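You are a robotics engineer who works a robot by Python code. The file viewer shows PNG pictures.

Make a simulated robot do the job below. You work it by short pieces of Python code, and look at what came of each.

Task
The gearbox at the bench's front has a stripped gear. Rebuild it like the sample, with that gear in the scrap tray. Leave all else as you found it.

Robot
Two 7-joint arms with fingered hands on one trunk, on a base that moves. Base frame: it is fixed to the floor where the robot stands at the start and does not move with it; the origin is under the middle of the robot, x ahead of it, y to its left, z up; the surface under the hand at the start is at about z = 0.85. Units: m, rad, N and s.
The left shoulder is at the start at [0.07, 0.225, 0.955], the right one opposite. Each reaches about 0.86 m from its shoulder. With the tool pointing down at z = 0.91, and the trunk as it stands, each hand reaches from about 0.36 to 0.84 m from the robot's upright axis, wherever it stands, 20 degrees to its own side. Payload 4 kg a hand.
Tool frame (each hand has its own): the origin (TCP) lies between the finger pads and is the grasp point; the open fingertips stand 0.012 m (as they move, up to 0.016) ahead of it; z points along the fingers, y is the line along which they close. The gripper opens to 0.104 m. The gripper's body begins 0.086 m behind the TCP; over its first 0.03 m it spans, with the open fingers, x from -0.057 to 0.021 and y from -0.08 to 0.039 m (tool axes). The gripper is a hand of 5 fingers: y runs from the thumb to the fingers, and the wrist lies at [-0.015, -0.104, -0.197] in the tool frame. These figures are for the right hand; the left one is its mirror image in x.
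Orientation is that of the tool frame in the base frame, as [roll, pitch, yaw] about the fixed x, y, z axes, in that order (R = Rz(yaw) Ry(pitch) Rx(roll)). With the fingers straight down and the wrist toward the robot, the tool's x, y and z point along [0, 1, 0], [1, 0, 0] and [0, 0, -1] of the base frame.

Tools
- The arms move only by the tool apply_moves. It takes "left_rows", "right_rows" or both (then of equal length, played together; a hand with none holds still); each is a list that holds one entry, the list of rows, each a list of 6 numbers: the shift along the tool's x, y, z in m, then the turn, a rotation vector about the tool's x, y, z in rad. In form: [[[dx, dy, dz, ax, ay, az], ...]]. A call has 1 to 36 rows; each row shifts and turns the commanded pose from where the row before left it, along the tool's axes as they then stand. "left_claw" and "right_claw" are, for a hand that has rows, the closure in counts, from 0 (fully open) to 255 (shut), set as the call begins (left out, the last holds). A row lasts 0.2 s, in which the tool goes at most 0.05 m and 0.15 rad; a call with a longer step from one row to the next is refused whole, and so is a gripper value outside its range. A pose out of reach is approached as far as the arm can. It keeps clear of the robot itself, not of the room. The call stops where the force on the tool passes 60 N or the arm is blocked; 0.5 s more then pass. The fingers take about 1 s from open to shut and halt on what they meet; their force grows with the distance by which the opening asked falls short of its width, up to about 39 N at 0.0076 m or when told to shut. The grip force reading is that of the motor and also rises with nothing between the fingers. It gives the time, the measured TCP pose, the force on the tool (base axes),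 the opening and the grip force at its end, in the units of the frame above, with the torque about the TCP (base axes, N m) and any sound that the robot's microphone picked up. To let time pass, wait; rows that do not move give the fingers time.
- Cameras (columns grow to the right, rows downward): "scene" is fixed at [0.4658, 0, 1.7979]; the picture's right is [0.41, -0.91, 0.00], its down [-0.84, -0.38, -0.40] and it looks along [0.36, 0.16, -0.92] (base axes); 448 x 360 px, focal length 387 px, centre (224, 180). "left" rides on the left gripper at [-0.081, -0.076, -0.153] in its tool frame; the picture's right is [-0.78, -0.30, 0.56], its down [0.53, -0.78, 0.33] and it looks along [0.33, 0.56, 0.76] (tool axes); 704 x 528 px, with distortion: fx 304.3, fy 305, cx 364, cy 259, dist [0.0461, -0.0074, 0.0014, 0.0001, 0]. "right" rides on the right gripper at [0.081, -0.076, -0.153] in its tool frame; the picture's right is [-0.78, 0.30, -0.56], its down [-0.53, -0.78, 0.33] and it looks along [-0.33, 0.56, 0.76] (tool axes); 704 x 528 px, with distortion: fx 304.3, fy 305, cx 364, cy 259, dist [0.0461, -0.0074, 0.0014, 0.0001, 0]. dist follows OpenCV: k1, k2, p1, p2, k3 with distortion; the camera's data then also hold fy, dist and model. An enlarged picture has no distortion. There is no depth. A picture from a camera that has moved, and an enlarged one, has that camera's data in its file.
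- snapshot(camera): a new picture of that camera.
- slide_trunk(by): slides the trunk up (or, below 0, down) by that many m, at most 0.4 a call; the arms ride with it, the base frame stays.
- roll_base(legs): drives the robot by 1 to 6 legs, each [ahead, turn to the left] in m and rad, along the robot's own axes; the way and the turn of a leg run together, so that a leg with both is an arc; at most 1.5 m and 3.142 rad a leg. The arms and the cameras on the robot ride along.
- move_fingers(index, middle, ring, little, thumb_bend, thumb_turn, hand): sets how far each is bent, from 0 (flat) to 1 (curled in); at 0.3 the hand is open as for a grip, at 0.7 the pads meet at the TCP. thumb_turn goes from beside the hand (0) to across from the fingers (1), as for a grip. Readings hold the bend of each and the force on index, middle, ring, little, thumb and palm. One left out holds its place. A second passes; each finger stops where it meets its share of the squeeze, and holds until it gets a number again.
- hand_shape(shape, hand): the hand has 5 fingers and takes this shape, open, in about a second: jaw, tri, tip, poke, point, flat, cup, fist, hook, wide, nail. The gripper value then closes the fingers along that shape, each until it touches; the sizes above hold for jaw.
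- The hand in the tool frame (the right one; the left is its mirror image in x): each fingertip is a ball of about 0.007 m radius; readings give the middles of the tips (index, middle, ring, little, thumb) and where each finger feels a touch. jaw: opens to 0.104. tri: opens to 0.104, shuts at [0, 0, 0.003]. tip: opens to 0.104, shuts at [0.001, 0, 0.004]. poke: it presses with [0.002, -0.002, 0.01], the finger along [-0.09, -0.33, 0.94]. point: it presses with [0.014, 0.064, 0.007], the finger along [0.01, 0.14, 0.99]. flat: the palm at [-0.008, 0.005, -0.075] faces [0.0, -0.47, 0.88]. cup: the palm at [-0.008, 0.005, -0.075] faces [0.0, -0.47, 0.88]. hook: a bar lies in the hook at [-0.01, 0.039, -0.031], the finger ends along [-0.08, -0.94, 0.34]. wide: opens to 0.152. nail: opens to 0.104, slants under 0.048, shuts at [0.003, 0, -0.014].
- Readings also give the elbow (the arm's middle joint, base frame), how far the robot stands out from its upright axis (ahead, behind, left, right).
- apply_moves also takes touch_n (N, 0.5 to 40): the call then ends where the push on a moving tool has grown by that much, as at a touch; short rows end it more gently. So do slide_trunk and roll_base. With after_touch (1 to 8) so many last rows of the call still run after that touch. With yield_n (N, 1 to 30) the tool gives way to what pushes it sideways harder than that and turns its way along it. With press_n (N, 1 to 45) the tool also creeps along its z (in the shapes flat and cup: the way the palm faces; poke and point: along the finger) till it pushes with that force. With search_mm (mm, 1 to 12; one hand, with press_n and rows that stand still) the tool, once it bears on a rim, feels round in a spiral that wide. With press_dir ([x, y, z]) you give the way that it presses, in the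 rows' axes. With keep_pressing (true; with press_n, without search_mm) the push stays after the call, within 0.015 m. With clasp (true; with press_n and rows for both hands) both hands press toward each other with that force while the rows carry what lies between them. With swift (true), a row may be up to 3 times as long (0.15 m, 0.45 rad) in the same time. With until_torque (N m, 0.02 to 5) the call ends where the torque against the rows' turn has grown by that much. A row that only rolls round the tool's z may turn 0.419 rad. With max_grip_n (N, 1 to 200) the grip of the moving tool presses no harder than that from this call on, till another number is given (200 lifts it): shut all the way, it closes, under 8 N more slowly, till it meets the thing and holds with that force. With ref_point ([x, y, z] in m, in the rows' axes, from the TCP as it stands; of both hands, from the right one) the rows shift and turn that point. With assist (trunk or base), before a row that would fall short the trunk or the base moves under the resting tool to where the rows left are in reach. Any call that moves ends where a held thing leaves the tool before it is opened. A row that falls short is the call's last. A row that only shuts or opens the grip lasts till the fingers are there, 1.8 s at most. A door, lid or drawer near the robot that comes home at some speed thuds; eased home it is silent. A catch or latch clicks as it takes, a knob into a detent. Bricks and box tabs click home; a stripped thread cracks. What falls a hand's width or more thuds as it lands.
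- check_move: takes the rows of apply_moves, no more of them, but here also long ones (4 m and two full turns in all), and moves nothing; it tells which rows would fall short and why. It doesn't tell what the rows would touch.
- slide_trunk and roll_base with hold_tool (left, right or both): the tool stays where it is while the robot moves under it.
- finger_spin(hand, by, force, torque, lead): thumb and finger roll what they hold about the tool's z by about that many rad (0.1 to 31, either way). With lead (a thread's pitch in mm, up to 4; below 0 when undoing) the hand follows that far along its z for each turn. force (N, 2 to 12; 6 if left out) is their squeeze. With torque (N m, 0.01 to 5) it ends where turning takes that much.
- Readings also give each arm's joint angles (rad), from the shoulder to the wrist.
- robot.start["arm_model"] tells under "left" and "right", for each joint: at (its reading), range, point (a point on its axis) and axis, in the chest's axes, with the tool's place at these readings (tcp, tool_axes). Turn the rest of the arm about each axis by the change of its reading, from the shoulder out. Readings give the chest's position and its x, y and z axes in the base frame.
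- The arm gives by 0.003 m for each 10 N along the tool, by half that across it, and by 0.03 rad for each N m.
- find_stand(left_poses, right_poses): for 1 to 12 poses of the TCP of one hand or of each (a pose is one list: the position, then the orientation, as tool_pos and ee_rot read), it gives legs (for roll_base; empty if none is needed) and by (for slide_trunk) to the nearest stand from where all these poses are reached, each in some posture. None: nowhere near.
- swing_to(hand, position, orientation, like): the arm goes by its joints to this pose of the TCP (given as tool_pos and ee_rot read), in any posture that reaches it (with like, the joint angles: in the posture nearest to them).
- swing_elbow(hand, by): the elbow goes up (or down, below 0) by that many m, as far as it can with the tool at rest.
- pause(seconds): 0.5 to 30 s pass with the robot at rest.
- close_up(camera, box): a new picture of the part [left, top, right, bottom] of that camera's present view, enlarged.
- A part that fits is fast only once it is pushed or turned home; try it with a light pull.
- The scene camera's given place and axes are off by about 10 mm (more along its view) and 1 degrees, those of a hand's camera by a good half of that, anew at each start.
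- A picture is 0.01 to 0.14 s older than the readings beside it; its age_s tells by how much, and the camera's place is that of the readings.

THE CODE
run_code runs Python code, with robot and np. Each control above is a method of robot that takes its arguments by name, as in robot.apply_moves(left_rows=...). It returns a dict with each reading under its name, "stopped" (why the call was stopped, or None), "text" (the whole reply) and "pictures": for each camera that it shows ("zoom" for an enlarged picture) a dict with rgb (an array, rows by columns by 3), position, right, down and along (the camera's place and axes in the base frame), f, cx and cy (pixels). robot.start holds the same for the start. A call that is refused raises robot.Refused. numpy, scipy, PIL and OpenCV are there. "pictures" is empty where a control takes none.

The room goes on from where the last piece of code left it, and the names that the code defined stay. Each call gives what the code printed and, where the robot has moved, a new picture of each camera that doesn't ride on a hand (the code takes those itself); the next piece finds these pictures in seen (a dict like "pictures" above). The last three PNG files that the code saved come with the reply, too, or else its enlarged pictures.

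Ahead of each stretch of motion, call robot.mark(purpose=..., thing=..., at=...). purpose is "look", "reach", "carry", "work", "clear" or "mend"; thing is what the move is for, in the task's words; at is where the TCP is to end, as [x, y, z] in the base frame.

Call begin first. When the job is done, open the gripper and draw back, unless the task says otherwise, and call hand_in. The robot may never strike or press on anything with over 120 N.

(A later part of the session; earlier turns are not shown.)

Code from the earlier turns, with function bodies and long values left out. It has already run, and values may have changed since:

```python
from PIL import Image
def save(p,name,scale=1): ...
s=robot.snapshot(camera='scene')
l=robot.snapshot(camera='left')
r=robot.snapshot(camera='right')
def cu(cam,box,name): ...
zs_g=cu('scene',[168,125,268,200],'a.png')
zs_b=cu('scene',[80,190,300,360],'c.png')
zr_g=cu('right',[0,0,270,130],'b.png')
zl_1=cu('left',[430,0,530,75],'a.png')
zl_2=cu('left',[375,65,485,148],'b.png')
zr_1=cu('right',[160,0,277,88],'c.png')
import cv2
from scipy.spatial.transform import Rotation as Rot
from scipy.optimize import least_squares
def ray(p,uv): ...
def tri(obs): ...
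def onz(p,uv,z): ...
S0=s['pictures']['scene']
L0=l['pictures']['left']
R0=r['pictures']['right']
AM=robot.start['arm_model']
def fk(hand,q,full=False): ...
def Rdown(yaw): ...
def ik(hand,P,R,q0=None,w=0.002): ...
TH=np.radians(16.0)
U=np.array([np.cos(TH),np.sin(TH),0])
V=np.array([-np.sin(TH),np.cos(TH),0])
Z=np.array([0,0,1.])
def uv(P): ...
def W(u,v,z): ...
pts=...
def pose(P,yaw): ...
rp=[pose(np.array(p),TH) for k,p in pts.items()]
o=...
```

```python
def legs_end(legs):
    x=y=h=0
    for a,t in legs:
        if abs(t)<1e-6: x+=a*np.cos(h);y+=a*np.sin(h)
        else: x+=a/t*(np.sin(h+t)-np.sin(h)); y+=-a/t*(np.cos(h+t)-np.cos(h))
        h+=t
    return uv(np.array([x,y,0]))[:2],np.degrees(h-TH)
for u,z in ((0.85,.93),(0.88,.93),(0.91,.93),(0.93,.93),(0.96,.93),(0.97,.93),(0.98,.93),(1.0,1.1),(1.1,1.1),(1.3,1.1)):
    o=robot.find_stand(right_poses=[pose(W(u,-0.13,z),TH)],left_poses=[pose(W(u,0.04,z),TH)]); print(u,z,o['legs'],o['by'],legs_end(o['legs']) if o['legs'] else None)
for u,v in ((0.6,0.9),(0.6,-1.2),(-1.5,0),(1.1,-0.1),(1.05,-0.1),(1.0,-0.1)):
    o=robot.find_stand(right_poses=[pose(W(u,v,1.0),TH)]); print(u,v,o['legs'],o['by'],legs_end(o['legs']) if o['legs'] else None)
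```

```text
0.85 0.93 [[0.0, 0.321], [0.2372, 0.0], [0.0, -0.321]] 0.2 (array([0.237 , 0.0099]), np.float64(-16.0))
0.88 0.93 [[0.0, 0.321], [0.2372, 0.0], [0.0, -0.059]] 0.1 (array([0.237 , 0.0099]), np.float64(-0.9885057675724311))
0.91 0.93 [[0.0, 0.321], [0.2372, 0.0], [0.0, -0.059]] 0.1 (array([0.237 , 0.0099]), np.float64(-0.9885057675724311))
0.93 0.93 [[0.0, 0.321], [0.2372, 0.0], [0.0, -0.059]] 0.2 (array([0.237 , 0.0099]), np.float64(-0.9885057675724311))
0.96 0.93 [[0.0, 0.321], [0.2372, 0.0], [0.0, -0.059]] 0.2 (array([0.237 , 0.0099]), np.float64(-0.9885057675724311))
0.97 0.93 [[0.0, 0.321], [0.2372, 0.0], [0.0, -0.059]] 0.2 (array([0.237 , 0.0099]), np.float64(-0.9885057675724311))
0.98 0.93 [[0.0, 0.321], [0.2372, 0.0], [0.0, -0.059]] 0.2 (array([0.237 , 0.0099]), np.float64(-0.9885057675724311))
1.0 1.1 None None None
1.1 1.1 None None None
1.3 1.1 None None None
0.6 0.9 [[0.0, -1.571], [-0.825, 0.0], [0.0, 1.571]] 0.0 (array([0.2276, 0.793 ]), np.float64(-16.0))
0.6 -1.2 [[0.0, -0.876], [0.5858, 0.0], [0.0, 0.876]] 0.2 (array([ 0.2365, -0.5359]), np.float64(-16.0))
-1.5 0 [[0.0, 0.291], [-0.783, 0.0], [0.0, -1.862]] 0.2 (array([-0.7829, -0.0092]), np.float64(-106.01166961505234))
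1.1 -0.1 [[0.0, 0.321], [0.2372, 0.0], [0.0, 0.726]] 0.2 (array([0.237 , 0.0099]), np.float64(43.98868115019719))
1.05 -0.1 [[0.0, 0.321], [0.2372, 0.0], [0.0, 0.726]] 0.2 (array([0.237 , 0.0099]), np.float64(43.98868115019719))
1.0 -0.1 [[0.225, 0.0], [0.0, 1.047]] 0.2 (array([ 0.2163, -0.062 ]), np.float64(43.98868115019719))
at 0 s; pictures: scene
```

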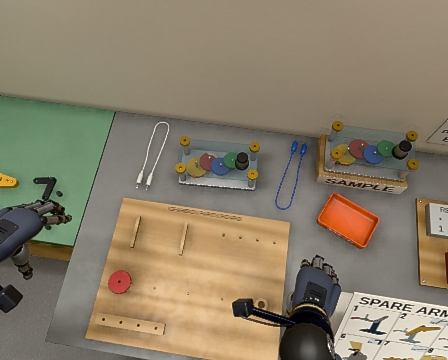

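```python
o1,d1=ray(R0,(381,527)); o2,d2=ray(R0,(496,396)); n=np.cross(d1,d2)
for px in [(1062/3,878/3),(1004/3,1040/3)]:
    o,d=ray(S0,px); t=((o1-o)@n)/(d@n); print('card',uv(o+t*d))
print('base corner',uv(onz(R0,(340,325),0.853)),uv(onz(R0,(319,527),0.853)),uv(onz(S0,(341.5,292),0.853)))
for z in (0.9,0.95,1.0,1.05): print(z,uv(onz(S0,(354,292.7),z)),uv(onz(S0,(335,347),z)),uv(onz(R0,(496,396),z)),uv(onz(R0,(381,527),z)))
cu('right',[300,300,620,528],'a.png'); cu('scene',[328,270,448,360],'b.png')
```

```text
card [ 0.5671 -0.3391  1.1026]
card [ 0.4797 -0.3366  0.9958]
base corner [ 0.5956 -0.3265  0.853 ] [ 0.4109 -0.3276  0.853 ] [ 0.6072 -0.3855  0.853 ]
0.9 [ 0.6018 -0.4005  0.9   ] [ 0.483  -0.3622  0.9   ] [ 0.5378 -0.548   0.9   ] [ 0.4197 -0.363   0.9   ]
0.95 [ 0.5933 -0.3853  0.95  ] [ 0.481  -0.3491  0.95  ] [ 0.5322 -0.4763  0.95  ] [ 0.4354 -0.3248  0.95  ]
1.0 [ 0.5847 -0.3702  1.    ] [ 0.4791 -0.3361  1.    ] [ 0.5266 -0.4046  1.    ] [ 0.4511 -0.2865  1.    ]
1.05 [ 0.5761 -0.355   1.05  ] [ 0.4771 -0.3231  1.05  ] [ 0.521 -0.333  1.05 ] [ 0.4669 -0.2482  1.05  ]
(525, 704, 3) {'position': array([ 0.5288, -0.0055,  1.1769]), 'right': array([ 0.2967, -0.7754,  0.5574]), 'down': array([-0.7783, -0.5346, -0.3293]), 'along': array([ 0.5533, -0.3361, -0.7622]), 'f': 685.3, 'cx': 143.5, 'cy': -61.2, 'age_s': 0.046}
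(360, 448, 3) {'position': array([0.4658, 0.    , 1.7979]), 'right': array([ 0.4141, -0.9102,  0.    ]), 'down': array([-0.8356, -0.3801, -0.3966]), 'along': array([ 0.361 ,  0.1642, -0.918 ]), 'f': 1445.1, 'cx': -388.3, 'cy': -312.0, 'age_s': 0.024}
at 0 s; pictures: a.png, b.png
```

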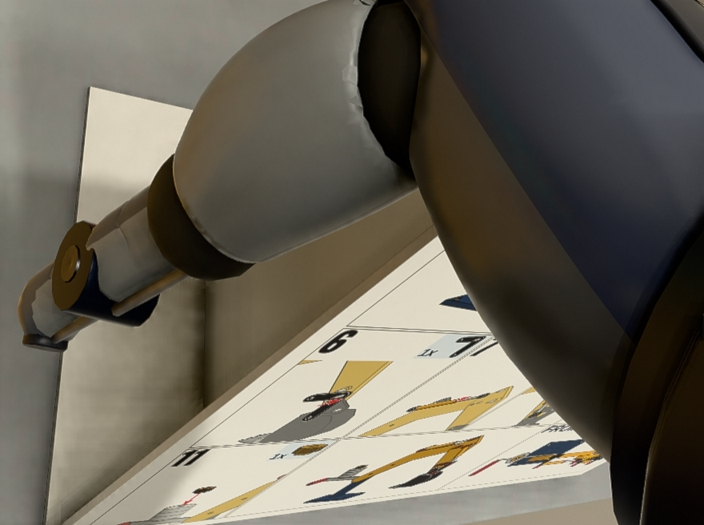

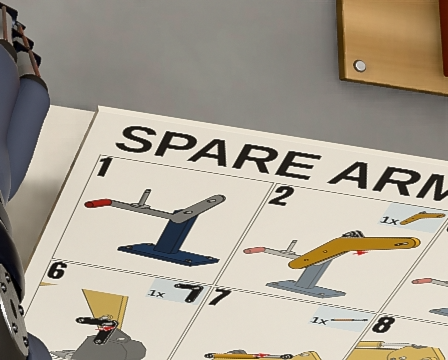

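```python
work={'BL':(0.911,0.041,0.93,-10),'BR':(0.9115,-0.133,0.93,-25),'BR0':(0.9115,-0.133,0.93,10),'FRn':(0.835,-0.135,0.93,-55),'lid':(0.872,-0.047,0.915,0),'lidup':(0.872,-0.047,1.0,0),'green':(0.882,-0.082,0.9,0),'red':(0.883,-0.026,0.885,0),
 'rail':(0.675,0.066,0.872,0),'spare':(0.551,0.133,0.875,-35),'spareup':(0.551,0.133,0.97,-35),'g1':(0.55,0.053,0.875,-30),'g2':(0.55,-0.028,0.875,-30),'p4':(0.70,-0.2165,0.865,-35),'tray':(0.785,-0.38,0.875,-50),'ring':(0.552,-0.2,0.9,-45)}
for d,h,cz in [(0.15,0,1.2),(0.18,0,1.2),(0.18,0,1.25),(0.21,0,1.25),(0.18,-8,1.2),(0.15,-8,1.2)]:
    h=np.radians(h); Rb=Rot.from_euler('z',h).as_matrix()
    c=np.array([d*np.cos(h/2),d*np.sin(h/2),cz]); out=[]
    for k,(u,v,z,yw) in work.items():
        P=Rb.T@(W(u,v,z)-c); q,e,er=ik('left',P,Rb.T@Rdown(TH+np.radians(yw)))
        out.append(f"{k}:{e*1000:.0f} e{q[3]:.2f} w{q[5]:.1f}")
    print(d,round(np.degrees(h)),cz,' | '.join(out))
```

```text
0.15 0 1.2 BL:0 e1.21 w-1.1 | BR:0 e0.84 w-1.0 | BR0:0 e0.73 w-1.2 | FRn:0 e1.17 w-1.0 | lid:0 e1.29 w-1.2 | lidup:0 e1.33 w-1.3 | green:0 e1.14 w-1.2 | red:0 e1.24 w-1.2 | rail:0 e2.18 w-1.4 | spare:0 e2.49 w-0.7 | spareup:5 e2.51 w-0.6 | g1:1 e2.51 w-1.2 | g2:0 e2.43 w-1.4 | p4:0 e1.57 w-1.2 | tray:2 e0.17 w-0.7 | ring:0 e2.07 w-1.3
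0.18 0 1.2 BL:0 e1.38 w-1.1 | BR:0 e1.07 w-1.1 | BR0:0 e0.99 w-1.3 | FRn:0 e1.35 w-1.0 | lid:0 e1.45 w-1.3 | lidup:0 e1.48 w-1.3 | green:0 e1.31 w-1.2 | red:0 e1.40 w-1.2 | rail:0 e2.27 w-1.4 | spare:4 e2.51 w-0.6 | spareup:9 e2.51 w-0.4 | g1:8 e2.51 w-0.9 | g2:0 e2.51 w-1.5 | p4:0 e1.69 w-1.2 | tray:0 e0.58 w-0.8 | ring:0 e2.16 w-1.4
0.18 0 1.25 BL:0 e1.33 w-1.0 | BR:0 e1.01 w-1.0 | BR0:0 e0.92 w-1.2 | FRn:0 e1.29 w-1.0 | lid:0 e1.39 w-1.2 | lidup:0 e1.47 w-1.3 | green:0 e1.24 w-1.2 | red:0 e1.32 w-1.2 | rail:0 e2.19 w-1.4 | spare:0 e2.45 w-0.7 | spareup:7 e2.51 w-0.8 | g1:0 e2.49 w-1.1 | g2:0 e2.41 w-1.4 | p4:0 e1.61 w-1.2 | tray:0 e0.36 w-0.7 | ring:0 e2.09 w-1.4
0.21 0 1.25 BL:0 e1.48 w-1.1 | BR:0 e1.20 w-1.0 | BR0:0 e1.13 w-1.3 | FRn:0 e1.45 w-1.0 | lid:0 e1.53 w-1.3 | lidup:0 e1.61 w-1.3 | green:0 e1.40 w-1.2 | red:0 e1.47 w-1.2 | rail:0 e2.27 w-1.4 | spare:0 e2.51 w-0.7 | spareup:11 e2.51 w-0.9 | g1:6 e2.51 w-1.0 | g2:0 e2.48 w-1.4 | p4:0 e1.72 w-1.2 | tray:0 e0.73 w-0.8 | ring:0 e2.16 w-1.4
0.18 -8 1.2 BL:0 e1.51 w-1.1 | BR:0 e1.27 w-1.1 | BR0:0 e1.22 w-1.3 | FRn:0 e1.51 w-1.0 | lid:0 e1.60 w-1.3 | lidup:0 e1.64 w-1.4 | green:0 e1.48 w-1.3 | red:0 e1.55 w-1.2 | rail:0 e2.36 w-1.3 | spare:4 e2.51 w-0.4 | spareup:10 e2.51 w-0.1 | g1:12 e2.51 w-0.8 | g2:11 e2.51 w-1.2 | p4:0 e1.84 w-1.2 | tray:0 e0.95 w-0.9 | ring:0 e2.29 w-1.4
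0.15 -8 1.2 BL:0 e1.36 w-1.1 | BR:0 e1.09 w-1.0 | BR0:0 e1.02 w-1.3 | FRn:0 e1.36 w-1.0 | lid:0 e1.45 w-1.3 | lidup:0 e1.49 w-1.3 | green:0 e1.33 w-1.2 | red:0 e1.40 w-1.2 | rail:0 e2.27 w-1.3 | spare:1 e2.51 w-0.5 | spareup:7 e2.51 w-0.4 | g1:7 e2.51 w-0.9 | g2:2 e2.51 w-1.3 | p4:0 e1.73 w-1.2 | tray:0 e0.71 w-0.8 | ring:0 e2.20 w-1.4
at 0 s; pictures: none, as the robot has not moved
```

```python
work={'BR':(0.9115,-0.133,0.93,-20),'lid':(0.872,-0.047,0.915,0),'rail':(0.675,0.066,0.872,0),'railup':(0.675,0.066,0.97,0),'sp50':(0.551,0.133,0.875,-50),'sp50up':(0.551,0.133,0.92,-50),'sp70':(0.551,0.133,0.875,-70),'sp70up':(0.551,0.133,0.92,-70),'g2':(0.55,-0.028,0.875,-40),'g2up':(0.55,-0.028,0.92,-40),'tray':(0.785,-0.38,0.875,-50)}
for d,h,cz in [(0.12,-10,1.2),(0.12,-10,1.25),(0.14,-10,1.2),(0.14,-10,1.25),(0.15,-8,1.25),(0.17,-5,1.25),(0.12,-16,1.25),(0.18,0,1.25)]:
    h=np.radians(h); Rb=Rot.from_euler('z',h).as_matrix()
    c=np.array([d*np.cos(h/2),d*np.sin(h/2),cz]); out=[]
    for k,(u,v,z,yw) in work.items():
        P=Rb.T@(W(u,v,z)-c); q,e,er=ik('left',P,Rb.T@Rdown(TH+np.radians(yw)))
        out.append(f"{k}:{e*1000:.0f} e{q[3]:.2f} w{q[5]:.1f}")
    print(d,round(np.degrees(h)),cz,' | '.join(out))
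    print('    right tcp',uv(c+Rb@np.array([0.6035,-0.0866,0.0697])),'elbow',uv(c+Rb@np.array([0.391,-0.29,0.0446])))
```

```text
0.12 -10 1.2 BR:0 e0.94 w-1.0 | lid:0 e1.34 w-1.2 | rail:0 e2.19 w-1.3 | railup:0 e2.29 w-1.4 | sp50:0 e2.39 w-0.3 | sp50up:0 e2.45 w-0.4 | sp70:0 e2.27 w-0.3 | sp70up:0 e2.33 w-0.5 | g2:0 e2.45 w-1.2 | g2up:0 e2.51 w-1.2 | tray:0 e0.46 w-0.8
    right tcp [ 0.6165 -0.3854  1.2697] elbow [ 0.3363 -0.4751  1.2446]
0.12 -10 1.25 BR:0 e0.87 w-1.0 | lid:0 e1.28 w-1.1 | rail:0 e2.11 w-1.2 | railup:0 e2.25 w-1.3 | sp50:0 e2.30 w-0.3 | sp50up:0 e2.38 w-0.3 | sp70:0 e2.19 w-0.2 | sp70up:0 e2.27 w-0.3 | g2:0 e2.35 w-1.1 | g2up:0 e2.44 w-1.2 | tray:1 e0.14 w-0.7
    right tcp [ 0.6165 -0.3854  1.3197] elbow [ 0.3363 -0.4751  1.2946]
0.14 -10 1.2 BR:0 e1.08 w-1.1 | lid:0 e1.44 w-1.2 | rail:0 e2.26 w-1.3 | railup:0 e2.35 w-1.4 | sp50:0 e2.43 w-0.3 | sp50up:0 e2.50 w-0.3 | sp70:0 e2.32 w-0.3 | sp70up:0 e2.38 w-0.5 | g2:0 e2.51 w-1.2 | g2up:5 e2.51 w-1.0 | tray:0 e0.71 w-0.9
    right tcp [ 0.6352 -0.3926  1.2697] elbow [ 0.355  -0.4822  1.2446]
0.14 -10 1.25 BR:0 e1.02 w-1.0 | lid:0 e1.38 w-1.2 | rail:0 e2.17 w-1.2 | railup:0 e2.32 w-1.4 | sp50:0 e2.34 w-0.3 | sp50up:0 e2.42 w-0.3 | sp70:0 e2.23 w-0.1 | sp70up:0 e2.31 w-0.3 | g2:0 e2.41 w-1.1 | g2up:0 e2.50 w-1.2 | tray:0 e0.56 w-0.7
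    right tcp [ 0.6352 -0.3926  1.3197] elbow [ 0.355  -0.4822  1.2946]
0.15 -8 1.25 BR:0 e1.04 w-1.0 | lid:0 e1.40 w-1.2 | rail:0 e2.18 w-1.3 | railup:0 e2.33 w-1.4 | sp50:0 e2.35 w-0.3 | sp50up:0 e2.44 w-0.3 | sp70:0 e2.25 w-0.1 | sp70up:0 e2.33 w-0.3 | g2:0 e2.41 w-1.1 | g2up:0 e2.51 w-1.2 | tray:0 e0.56 w-0.7
    right tcp [ 0.6571 -0.3759  1.3197] elbow [ 0.3802 -0.4753  1.2946]
0.17 -5 1.25 BR:0 e1.09 w-1.0 | lid:0 e1.44 w-1.2 | rail:0 e2.21 w-1.3 | railup:0 e2.36 w-1.4 | sp50:0 e2.38 w-0.4 | sp50up:0 e2.47 w-0.4 | sp70:0 e2.28 w-0.2 | sp70up:0 e2.37 w-0.3 | g2:0 e2.43 w-1.2 | g2up:2 e2.51 w-1.2 | tray:0 e0.61 w-0.8
    right tcp [ 0.6936 -0.3511  1.3197] elbow [ 0.4223 -0.4648  1.2946]
0.12 -16 1.25 BR:0 e1.03 w-1.0 | lid:0 e1.39 w-1.2 | rail:0 e2.16 w-1.2 | railup:0 e2.31 w-1.3 | sp50:0 e2.30 w-0.3 | sp50up:0 e2.39 w-0.2 | sp70:0 e2.20 w-0.1 | sp70up:0 e2.28 w-0.3 | g2:0 e2.41 w-1.0 | g2up:0 e2.50 w-1.1 | tray:0 e0.66 w-0.8
    right tcp [ 0.5755 -0.4421  1.3197] elbow [ 0.2875 -0.5019  1.2946]
0.18 0 1.25 BR:0 e1.02 w-1.0 | lid:0 e1.39 w-1.2 | rail:0 e2.19 w-1.4 | railup:0 e2.33 w-1.4 | sp50:0 e2.39 w-0.5 | sp50up:0 e2.48 w-0.5 | sp70:0 e2.29 w-0.4 | sp70up:0 e2.37 w-0.4 | g2:0 e2.40 w-1.2 | g2up:0 e2.50 w-1.3 | tray:0 e0.36 w-0.7
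    right tcp [ 0.7293 -0.2992  1.3197] elbow [ 0.4689 -0.4362  1.2946]
at 0 s; pictures: none, as the robot has not moved
```

```python
from PIL import ImageDraw
CAL={'scene':np.zeros(6),'left':np.zeros(6),'right':np.zeros(6)}
def camRT(p,cam,cal=None,extra=None):
    cal=CAL[cam] if cal is None else cal
    R=np.array([p['right'],p['down'],p['along']],float).T
    u_,s_,vt=np.linalg.svd(R); R=u_@vt
    t=np.array(p['position'],float)+R@cal[:3]; R=R@Rot.from_rotvec(cal[3:6]).as_matrix()
    if extra is not None: t=t+extra[:3]; R=Rot.from_rotvec(extra[3:]).as_matrix()@R
    return R,t
def proj(p,cam,X,cal=None,extra=None):
    R,t=camRT(p,cam,cal,extra); c=(np.atleast_2d(X)-t)@R; x=c[:,0]/c[:,2]; y=c[:,1]/c[:,2]
    if p.get('dist') is not None:
        k1,k2,p1,p2,k3=p['dist']; r2=x*x+y*y; f=1+k1*r2+k2*r2**2+k3*r2**3
        x,y=x*f+2*p1*x*y+p2*(r2+2*x*x),y*f+p1*(r2+2*y*y)+2*p2*x*y
    o=np.c_[p['cx']+p['f']*x,p['cy']+p.get('fy',p['f'])*y]
    return o[0] if np.ndim(X)==1 else o
def cray(p,cam,px):
    q=dict(p); R,t=camRT(p,cam); q.update(position=t,right=R[:,0],down=R[:,1],along=R[:,2]); return ray(q,px)
def conz(p,cam,px,z):
    o,d=cray(p,cam,px); return o+d*(z-o[2])/d[2]
def meta(p): return {k:v for k,v in p.items() if k!='rgb'}
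def snap(cam): return robot.snapshot(camera=cam)['pictures'][cam]
def zoom_px(cam,c,mag=6):
    Wd,H=(448,360) if cam=='scene' else (704,528)
    w,h=Wd/mag,H/mag
    x0=min(max(c[0]-w/2,0),Wd-w); y0=min(max(c[1]-h/2,0),H-h)
    return robot.close_up(camera=cam,box=[int(round(x0)),int(round(y0)),int(round(x0+w)),int(round(y0+h))])['pictures']['zoom']
def zoom_at(cam,full,X,mag=6): return zoom_px(cam,proj(full,cam,np.array(X)),mag)
def dark_hole(p,guess,rad,search=60):
    g=cv2.GaussianBlur(p['rgb'][...,0].astype(np.float32),(0,0),0.8)
    s1=cv2.GaussianBlur(g,(0,0),rad*0.6); s2=cv2.GaussianBlur(g,(0,0),rad*1.3)
    resp=(s2-s1); yy,xx=np.mgrid[:g.shape[0],:g.shape[1]]
    resp[(xx-guess[0])**2+(yy-guess[1])**2>search**2]=-1e9
    y,x=np.unravel_index(resp.argmax(),g.shape)
    for it in range(2):
        rr=np.hypot(xx-x,yy-y); bg=np.median(g[(rr>rad*1.35)&(rr<rad*1.8)]); fg=np.percentile(g[rr<rad*0.7],60)
        m=((g<bg-(bg-fg)*0.42)&(rr<rad*1.6)).astype(np.uint8)
        n,lab,st,cen=cv2.connectedComponentsWithStats(m)
        if n<2: return None
        k=1+np.argmax([((lab==i)&(rr<rad)).sum() for i in range(1,n)])
        cs,_=cv2.findContours((lab==k).astype(np.uint8),cv2.RETR_EXTERNAL,cv2.CHAIN_APPROX_NONE)
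        hull=cv2.convexHull(max(cs,key=len)); M=cv2.moments(hull)
        if M['m00']==0: return None
        x,y=M['m10']/M['m00'],M['m01']/M['m00']
    return np.array([x+.5,y+.5]),hull
def montage(tiles,name,cols=6,sz=170):
    rows=(len(tiles)+cols-1)//cols; im=Image.new('RGB',(cols*sz,rows*sz))
    for i,(t,lab) in enumerate(tiles):
        t=t.resize((sz,sz),Image.LANCZOS); ImageDraw.Draw(t).text((3,3),lab,fill=(255,255,255)); im.paste(t,((i%cols)*sz,(i//cols)*sz))
    im.save(name)
def tile(p,c,r,hull=None):
    a=p['rgb'].copy()
    if hull is not None: cv2.polylines(a,[hull],True,(0,255,0),1)
    cv2.drawMarker(a,(int(c[0]),int(c[1])),(0,255,255),cv2.MARKER_CROSS,5,1)
    return Image.fromarray(a).crop((int(c[0]-r),int(c[1]-r),int(c[0]+r),int(c[1]+r)))
PT={'FL':np.array([0.7911,0.2657,0.933]),'BL':np.array([0.8642,0.2903,0.933]),'FR':np.array([0.84,0.098,0.933]),'BR':np.array([0.913,0.122,0.933]),'spare':np.array([0.4933,0.2796,0.878]),
    'h1':np.array([0.4086,0.272,0.871]),'h4':np.array([0.4405,0.1566,0.871])}
PT['h2']=PT['h1']*2/3+PT['h4']/3; PT['h3']=PT['h1']/3+PT['h4']*2/3
RAD={k:0.003 for k in PT}
for k in('h1','h2','h3','h4'): RAD[k]=0.0037
OBS=[]; VIEW=[0]
def observe(cam,names,search=0.008,guess=None):
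    full=snap(cam); VIEW[0]+=1; tiles=[]; res=[]
    for k in names:
        c=proj(full,cam,PT[k]) if not(guess and k in guess) else np.array(guess[k],float)
        if not(3<c[0]<full['rgb'].shape[1]-3 and 3<c[1]<full['rgb'].shape[0]-3): continue
        z=zoom_px(cam,c); o,d=cray(full,cam,c); dist=np.linalg.norm(PT[k]-o); X=o+d*dist
        R,t=camRT(z,cam); sc=z['f']/((X-t)@R[:,2])
        h=dark_hole(z,proj(z,cam,X),RAD[k]*sc,search*sc)
        if h is None: continue
        res.append(dict(cam=cam,view=VIEW[0],p=meta(z),k=k,px=h[0])); tiles.append((tile(z,h[0],RAD[k]*sc*4,h[1]),f"{cam[0]}{VIEW[0]} {k}"))
    return res,tiles,full
T=[]
a,t,_=observe('scene',list(PT)); OBS+=a;T+=t
a,t,_=observe('left',[k for k in PT if k!='BR']); OBS+=a;T+=t
a,t,_=observe('right',['FR','BR'],guess={'FR':(236.5,54),'BR':(249,12)}); OBS+=a;T+=t
montage(T,'a.png')
```

```text
at 0 s; pictures: a.png
```

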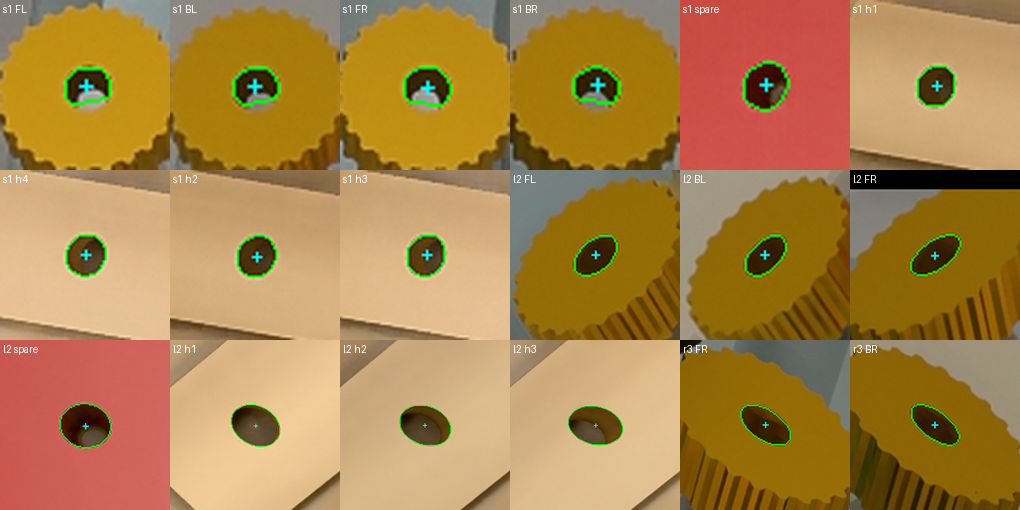

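```python
_dh=dark_hole
def dark_hole(p,guess,rad,search=60,brass=False):
    if brass:
        a=p['rgb'].astype(np.float32); q={'rgb':np.dstack([a[...,0]-a[...,2]]*3)}
        return _dh(q,guess,rad,search)
    return _dh(p,guess,rad,search)
NUTS=('FL','BL','FR','BR')
def observe(cam,names,search=0.008,guess=None):
    full=snap(cam); VIEW[0]+=1; tiles=[]; res=[]
    for k in names:
        c=proj(full,cam,PT[k]) if not(guess and k in guess) else np.array(guess[k],float)
        R,t=camRT(full,cam)
        if (PT[k]-t)@R[:,2]<0.03: continue
        if not(5<c[0]<full['rgb'].shape[1]-5 and 5<c[1]<full['rgb'].shape[0]-5): continue
        z=zoom_px(cam,c); o,d=cray(full,cam,c); dist=np.linalg.norm(PT[k]-o); X=o+d*dist
        R,t=camRT(z,cam); sc=z['f']/((X-t)@R[:,2])
        h=dark_hole(z,proj(z,cam,X),RAD[k]*sc,search*sc,brass=k[:2] in NUTS or k.startswith('nut'))
        if h is None: continue
        res.append(dict(cam=cam,view=VIEW[0],p=meta(z),k=k,px=h[0])); tiles.append((tile(z,h[0],RAD[k]*sc*4,h[1]),f"{cam[0]}{VIEW[0]} {k}"))
    return res,tiles,full
OBS=[o for o in OBS if o['cam']!='scene']
T=[]
a,t,_=observe('scene',list(PT)); OBS+=a;T+=t
robot.mark(purpose='reach',thing='gearbox',at=[0.481,0.368,1.388])
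o=robot.slide_trunk(by=0.295); print(o['text'])
A1,t,fl=observe('left',list(PT)); T+=t
A2,t,fr=observe('right',list(PT),search=0.016); T+=t
montage(T,'a.png'); save(fl,'l.png'); save(fr,'r.png')
```

```text
clock: 4.1
left_tool_pos: [0.4814, 0.368, 1.3869]
left_ee_rot: [-3.139, 0.0, 1.571]
left_wrist_force: [0.2, -0.2, 0.5]
left_ft_torque: [0.02, -0.01, 0.03]
left_finger_gap: 0.1037
left_gripper_force: 0.2
left_shape: jaw
left_bend: [0.3, 0.3, 0.3, 0.3, 0.3, 0.97]
left_finger forces: [0.1, 0.0, 0.0, 0.1, 0.0, 0.1]
left_fingertips: [[-0.0064, 0.0582, 0.0023], [0.0111, 0.0591, 0.004], [0.0281, 0.0602, 0.0001], [0.0429, 0.057, -0.0188], [-0.0003, -0.0588, 0.0021]]
left_joint angles: [1.923, 0.997, -0.874, 1.567, 1.395, -2.012, 0.475]
left_elbow: [0.245, 0.4923, 1.3272]
right_tool_pos: [0.6043, -0.0875, 1.3185]
right_ee_rot: [-3.139, 0.0, 1.57]
right_wrist_force: [0.5, 0.1, 0.3]
right_ft_torque: [0.0, -0.04, -0.03]
right_finger_gap: 0.1036
right_gripper_force: 0.1
right_shape: jaw
right_bend: [0.3, 0.3, 0.3, 0.3, 0.3, 0.97]
right_finger forces: [0.0, 0.0, 0.1, 0.0, 0.1, 0.0]
right_fingertips: [[0.0063, 0.0579, 0.0028], [-0.0116, 0.0591, 0.0034], [-0.0278, 0.0593, -0.0003], [-0.0434, 0.0574, -0.019], [-0.0002, -0.0592, 0.0024]]
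right_joint angles: [1.67, 0.239, -0.792, 1.368, 0.86, -1.984, 0.757]
right_elbow: [0.3896, -0.2863, 1.2961]
trunk travel left (down, up): [-0.745, 0.195]
robot x, y, heading: [-0.0016, 0.0013, -0.001]
stands out: [0.681, 0.27, 0.57, 0.368]
chest position: [0.0004, 0.0008, 1.2477]
chest axes: [[1.0, 0.0, -0.0005], [0.0, 1.0, -0.0002], [0.0005, 0.0002, 1.0]]
at 4 s; pictures: scene, a.png, l.png, r.png
```

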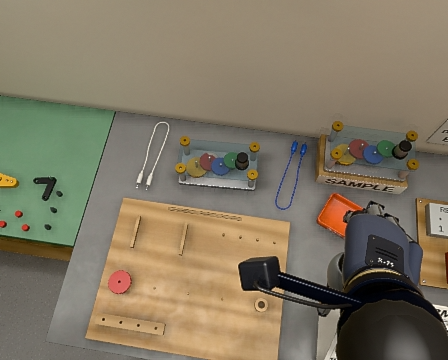

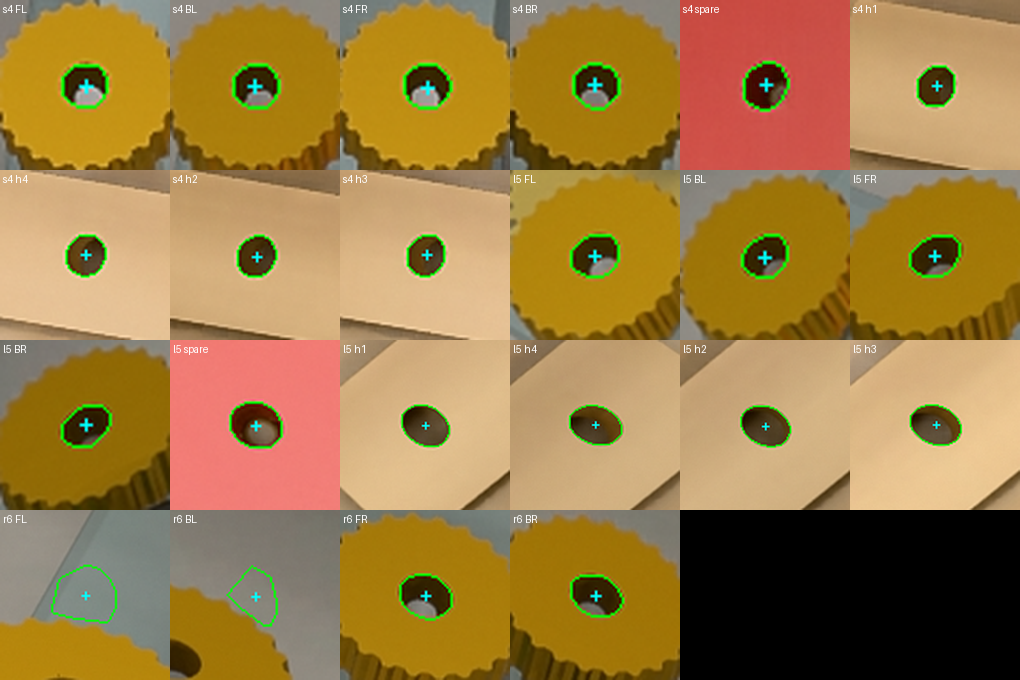

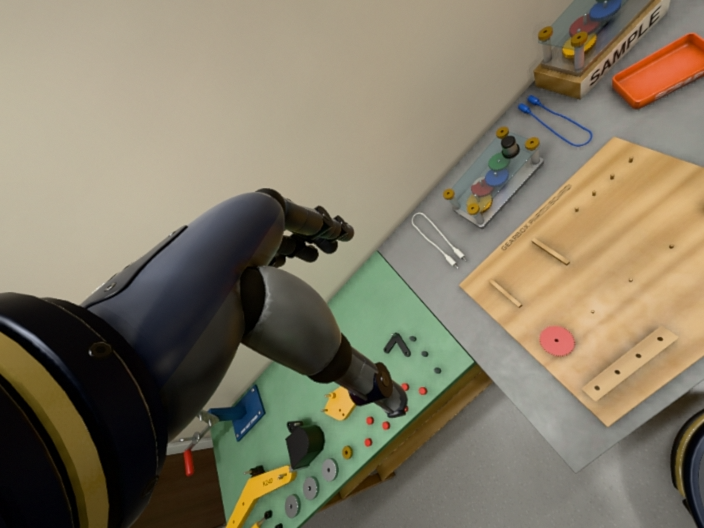

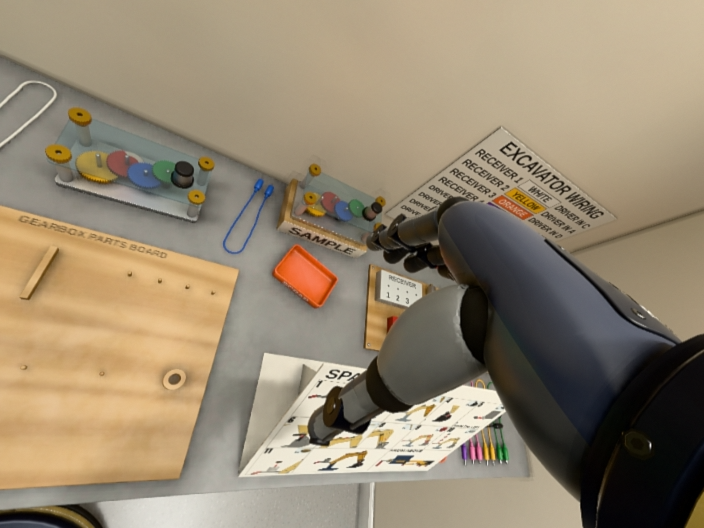

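```python
OBS+=A1
A2,t,fr=observe('right',NUTS,search=0.006,guess={'FL':(58,153),'BL':(80,115),'FR':(196.5,196),'BR':(206,162)})
OBS+=A2; T=t
def BA(verbose=True,cams=('scene','left','right')):
    names=sorted({o['k'] for o in OBS}); names=[k for k in names if sum(o['k']==k for o in OBS)>=2]
    ob=[o for o in OBS if o['k'] in names]; views=sorted({o['view'] for o in ob if o['cam']!='scene'})
    x0=np.r_[np.concatenate([CAL[c] for c in cams]),np.concatenate([PT[k] for k in names]),np.zeros(6*len(views))]
    nc=6*len(cams); npn=3*len(names)
    def f(x,split=False):
        r=[]
        for o in ob:
            i=cams.index(o['cam']); j=names.index(o['k'])
            ex=None if o['cam']=='scene' else x[nc+npn+6*views.index(o['view']):][:6]
            e=(proj(o['p'],o['cam'],x[nc+3*j:nc+3*j+3],x[6*i:6*i+6],ex)-o['px'])/o['p']['f']
            r.append(e/o.get('sig',0.0005))
        if split: return np.array(r)
        pr=[x[6*i:6*i+6]/(np.r_[[.008]*3,[.015]*3] if c=='scene' else np.r_[[.005]*3,[.01]*3]) for i,c in enumerate(cams)]
        pv=(x[nc+npn:].reshape(-1,6)/np.r_[[.0004]*3,[.0008]*3]).ravel()
        ex=[(x[nc+3*names.index(k)+2]-z)/s_ for k,z,s_ in ZPRI if k in names]
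        return np.r_[np.concatenate(r),np.concatenate(pr),pv,ex]
    s=least_squares(f,x0,loss='soft_l1',f_scale=2,x_scale=1e-3); x=s.x
    C=np.linalg.inv(s.jac.T@s.jac); sd=np.sqrt(np.diag(C))
    for i,c in enumerate(cams):
        CAL[c]=x[6*i:6*i+6]
        if verbose: print(c,np.round(CAL[c]*1000,1),'+-',np.round(sd[6*i:6*i+6]*1000,1))
    for j,k in enumerate(names):
        PT[k]=x[nc+3*j:nc+3*j+3].copy()
        if verbose: print(k,PT[k],uv(PT[k]),'+-',np.round(sd[nc+3*j:nc+3*j+3]*1000,1))
    r=f(x,True); print('rms',np.sqrt((r**2).mean()),'bad',[(o['view'],o['k'],np.round(e,1)) for o,e in zip(ob,r) if np.abs(e).max()>2.5])
    if verbose: print('view offs',{v:np.round(x[nc+npn+6*i:][:6]*1000,1).tolist() for i,v in enumerate(views)})
ZPRI=[]
BA()
montage(T,'a.png'); cu('right',[0,400,420,528],'b.png'); cu('left',[480,350,704,528],'c.png')
```

```text
scene [-2.6  1.6  8.9 -5.4  0.1  1.9] +- [6.1 5.8 3.9 6.2 6.7 6.2]
left [ 0.2  3.4 -5.2 -5.5  5.6 -1.1] +- [3.7 3.8 3.8 4.3 3.4 5.1]
right [ 2.9 -3.7  2.7  2.5  8.6  8.1] +- [3.8 3.9 3.7 4.9 3.6 5.3]
BL [0.857  0.2889 0.9311] [0.9035 0.0415 0.9311] +- [4.1 4.5 3.9]
BR [0.9137 0.1219 0.9313] [ 0.9119 -0.1347  0.9313] +- [4.1 4.7 3.9]
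FL [0.7849 0.2646 0.9312] [0.8274 0.038  0.9312] +- [4.  4.2 3.8]
FR [0.8417 0.0975 0.9314] [ 0.836  -0.1383  0.9314] +- [4.  4.4 3.8]
h1 [0.4027 0.2711 0.8691] [0.4618 0.1496 0.8691] +- [4.1 3.7 4.6]
h2 [0.4134 0.2325 0.8694] [0.4615 0.1095 0.8694] +- [4.  3.7 4.3]
h3 [0.4241 0.1939 0.8693] [0.4611 0.0695 0.8693] +- [4.  3.7 4.2]
h4 [0.4348 0.1553 0.8691] [0.4607 0.0295 0.8691] +- [4.  3.7 4.3]
spare [0.4886 0.2793 0.8733] [0.5467 0.1338 0.8733] +- [4.1 3.7 4.1]
rms 0.1556517195034335 bad []
view offs {2: [-0.1, 0.1, -0.1, 0.3, 0.2, -0.9], 3: [0.1, -0.0, 0.1, 0.0, -0.2, -0.1], 5: [0.0, -0.1, 0.1, -0.3, -0.1, 0.9], 7: [-0.0, 0.0, -0.1, -0.0, 0.1, 0.1]}
(525, 704, 3) {'position': array([ 0.53  , -0.0043,  1.4725]), 'right': array([ 0.2962, -0.7766,  0.5561]), 'down': array([-0.7788, -0.5334, -0.33  ]), 'along': array([ 0.5529, -0.3354, -0.7627]), 'f': 534.3, 'cx': 606.9, 'cy': 67.9, 'age_s': 0.041}
(525, 704, 3) {'position': array([0.4043, 0.2868, 1.5408]), 'right': array([-0.2972, -0.7766, -0.5554]), 'down': array([-0.7767,  0.535 , -0.3324]), 'along': array([ 0.5554,  0.3325, -0.7622]), 'f': 927.0, 'cx': -313.3, 'cy': -263.0, 'age_s': 0.034}
at 4 s; pictures: a.png, b.png, c.png
```

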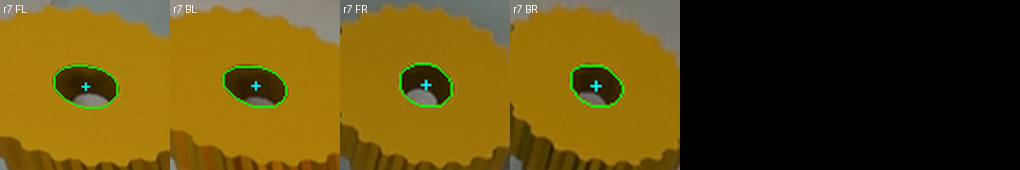

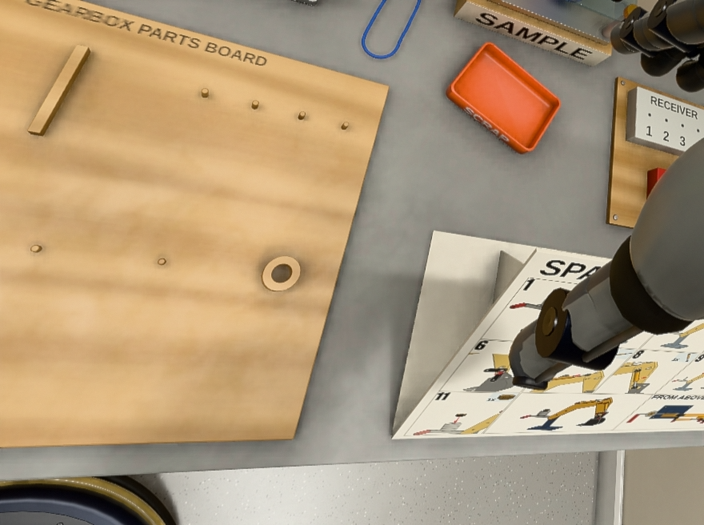

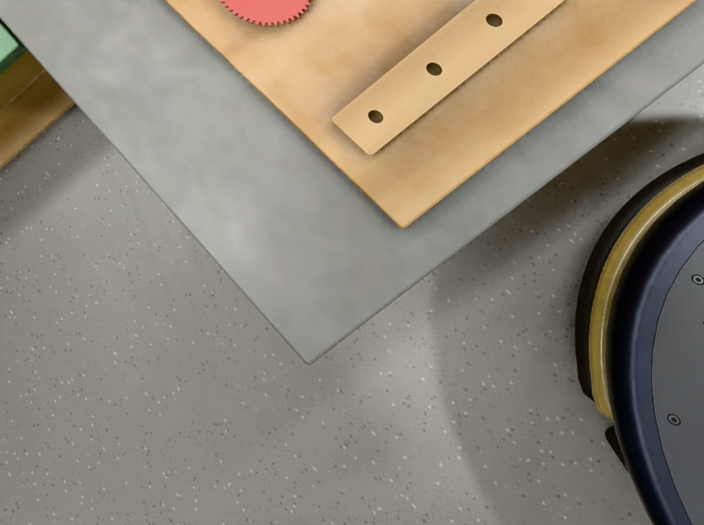

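```python
robot.mark(purpose='reach',thing='gearbox',at=[0.686,0.266,1.387])
o=robot.roll_base(legs=[[0.15,-0.175]]); print(o['text'])
T=[]
A1,t,fl=observe('left',list(PT),search=0.005); T+=t
A2,t,fr=observe('right',list(PT),search=0.005); T+=t
montage(T,'a.png'); save(fl,'l.png'); save(fr,'r.png')
```

```text
clock: 6.1
left_tool_pos: [0.6835, 0.2646, 1.3887]
left_ee_rot: [3.141, -0.001, 1.394]
left_wrist_force: [0.3, 0.0, -0.8]
left_ft_torque: [0.01, -0.01, -0.01]
left_finger_gap: 0.1037
left_gripper_force: 0.1
left_shape: jaw
left_bend: [0.3, 0.3, 0.3, 0.3, 0.3, 0.97]
left_finger forces: [0.0, 0.0, 0.0, 0.0, 0.0, 0.0]
left_fingertips: [[-0.0064, 0.0582, 0.0023], [0.0111, 0.0591, 0.004], [0.0281, 0.0602, 0.0001], [0.0429, 0.057, -0.0188], [-0.0003, -0.0588, 0.0021]]
left_joint angles: [1.923, 0.997, -0.874, 1.564, 1.393, -2.012, 0.473]
left_elbow: [0.4773, 0.4315, 1.3244]
right_tool_pos: [0.7258, -0.2043, 1.3201]
right_ee_rot: [-3.14, -0.001, 1.393]
right_wrist_force: [0.3, 0.3, 0.2]
right_ft_torque: [-0.02, -0.01, 0.0]
right_finger_gap: 0.1037
right_gripper_force: 0.0
right_shape: jaw
right_bend: [0.3, 0.3, 0.3, 0.3, 0.3, 0.97]
right_finger forces: [0.0, 0.1, 0.1, 0.1, 0.0, 0.1]
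right_fingertips: [[0.0063, 0.0579, 0.0028], [-0.0116, 0.0591, 0.0034], [-0.0278, 0.0593, -0.0003], [-0.0434, 0.0574, -0.019], [-0.0002, -0.0592, 0.0024]]
right_joint angles: [1.67, 0.241, -0.791, 1.367, 0.86, -1.984, 0.756]
right_elbow: [0.481, -0.3675, 1.296]
trunk travel left (down, up): [-0.743, 0.197]
robot x, y, heading: [0.1473, -0.0124, -0.179]
stands out: [0.679, 0.27, 0.57, 0.368]
chest position: [0.1462, -0.0114, 1.2485]
chest axes: [[0.9844, -0.1762, 0.0005], [0.1762, 0.9844, -0.0004], [-0.0004, 0.0004, 1.0]]
at 6 s; pictures: scene, a.png, l.png, r.png
```

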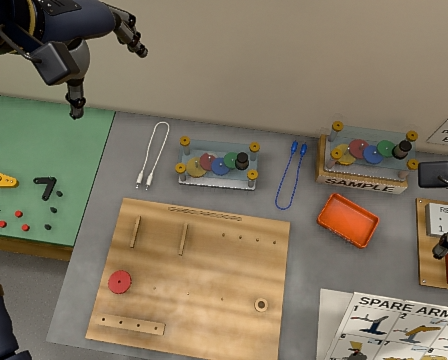

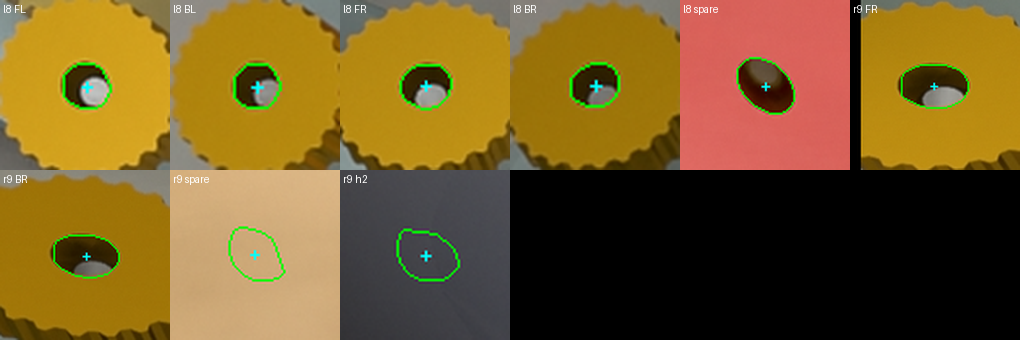

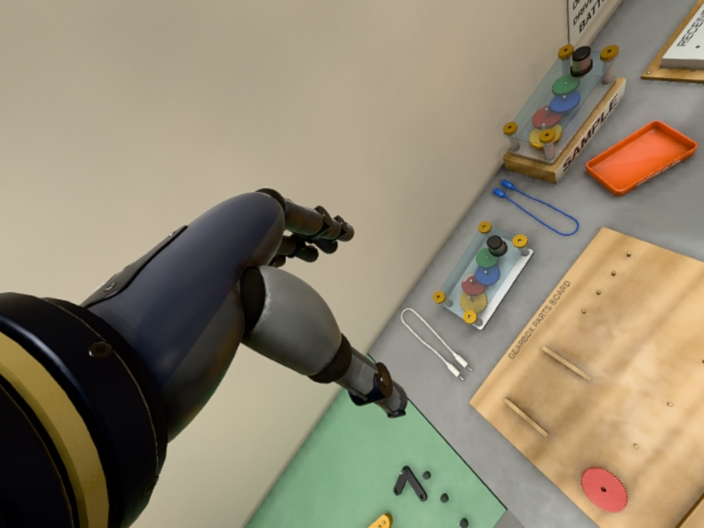

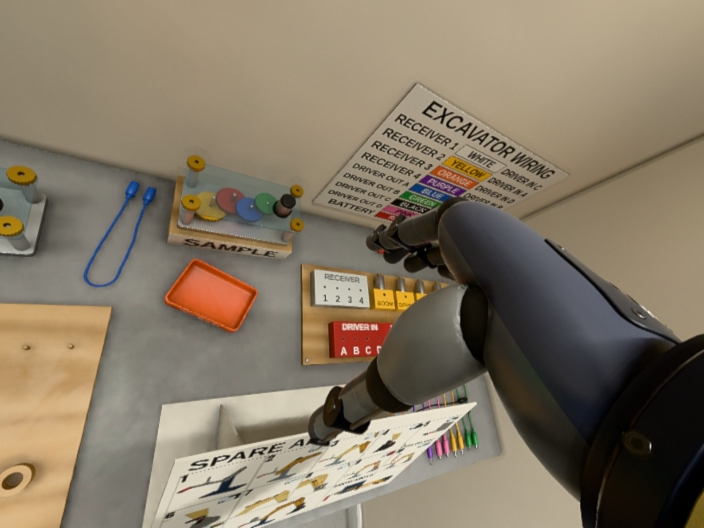

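```python
OBS+=A1+[a for a in A2 if a['k'] in NUTS]
BA()
def ctri(obs):
    A=np.zeros((3,3));b=np.zeros(3);rs=[cray(p,c,px) for p,c,px in obs]
    for o,d in rs:
        M=np.eye(3)-np.outer(d,d);A+=M;b+=M@o
    X=np.linalg.solve(A,b)
    return X,[float(round(1000*np.linalg.norm(np.cross(X-o,d)),1)) for o,d in rs]
def setG():
    global G0,GA,GB,GY
    G0=sum(PT[k] for k in NUTS)/4; G0[2]=0
    GB=PT['FL']+PT['BL']-PT['FR']-PT['BR']; GB[2]=0; GB/=np.linalg.norm(GB); GA=np.cross(GB,Z); GY=np.arctan2(GA[1],GA[0])
def g(P): return np.array([(P-G0)@GA,(P-G0)@GB,P[2]])
def Gw(a,b,z): return G0+GA*a+GB*b+Z*z
setG(); print(G0,np.degrees(GY)); 
for k in NUTS: print(k,g(PT[k]))
for n,ob in [('sy',[(zs_g,'scene',(126,175)),(zl_2,'left',(314,230))]),('sr',[(zs_g,'scene',(186,156)),(zl_2,'left',(362,104))]),
 ('sb',[(zs_g,'scene',(236,186)),(zl_2,'left',(492,14)),(zr_g,'right',(388,34))]),('sg',[(zs_g,'scene',(289,167)),(zl_1,'left',(202,334)),(zr_1,'right',(172,82))]),
 ('motor',[(zs_g,'scene',(334,156)),(zl_1,'left',(262,38))])]:
    X,e=ctri(ob); print(n,g(X),e)
z8=zoom_at('left',fl,Gw(0,0,0.91),5); save(z8,'a.png')
fs=snap('scene'); zs1=zoom_at('scene',fs,Gw(0,-0.04,0.92),6); save(zs1,'b.png',2); zs2=zoom_at('scene',fs,Gw(0,0.04,0.92),6); save(zs2,'c.png',2)
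```

```text
scene [-2.9  0.8 10.  -4.8 -1.1  1.2] +- [5.9 5.6 3.7 5.8 6.5 3.8]
left [-1.4  3.  -4.5 -6.5  5.9 -1.4] +- [3.3 3.6 3.6 3.1 3.  3. ]
right [ 1.1 -5.8  2.8  2.9  8.9  8.6] +- [3.3 3.2 3.5 3.9 3.1 3.5]
BL [0.8575 0.2907 0.9316] [0.9044 0.043  0.9316] +- [3.9 3.9 3.8]
BR [0.9141 0.1239 0.9319] [ 0.9128 -0.1328  0.9319] +- [3.6 3.9 3.8]
FL [0.7854 0.2663 0.9318] [0.8284 0.0395 0.9318] +- [3.8 3.7 3.7]
FR [0.8421 0.0995 0.9321] [ 0.8369 -0.1364  0.9321] +- [3.5 3.7 3.7]
h1 [0.4035 0.2725 0.8695] [0.463  0.1507 0.8695] +- [3.7 3.1 4.4]
h2 [0.4143 0.2339 0.8698] [0.4627 0.1107 0.8698] +- [3.6 3.1 4.2]
h3 [0.425  0.1954 0.8699] [0.4624 0.0706 0.8699] +- [3.5 3.1 4.1]
h4 [0.4357 0.1568 0.8697] [0.462  0.0307 0.8697] +- [3.4 3.  4.2]
spare [0.4895 0.2808 0.8735] [0.5479 0.135  0.8735] +- [3.7 3.2 3.9]
rms 0.16825059168796908 bad []
view offs {2: [-0.1, 0.2, -0.0, 0.4, 0.1, -0.9], 3: [0.1, -0.0, 0.1, 0.0, -0.2, -0.0], 5: [0.2, -0.0, -0.1, -0.1, -0.2, 1.0], 7: [-0.2, -0.0, -0.2, -0.2, 0.7, 0.2], 8: [-0.1, -0.1, 0.1, -0.3, 0.2, -0.1], 9: [0.2, 0.0, 0.1, 0.1, -0.5, -0.3]}
[0.8498 0.1951 0.    ] 18.754498362233328
FL [-0.038   0.0881  0.9318]
BL [0.038  0.088  0.9316]
FR [-0.038  -0.088   0.9321]
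BR [ 0.038  -0.0881  0.9319]
sy [-0.0079  0.0548  0.9117] [0.1, 0.1]
sr [0.0068 0.0225 0.9125] [0.2, 0.2]
sb [-0.009  -0.0074  0.9119] [0.3, 0.3, 0.4]
sg [ 0.0061 -0.0358  0.9118] [0.1, 0.3, 0.4]
motor [-0.0075 -0.0601  0.9582] [0.2, 0.2]
at 6 s; pictures: a.png, b.png, c.png
```

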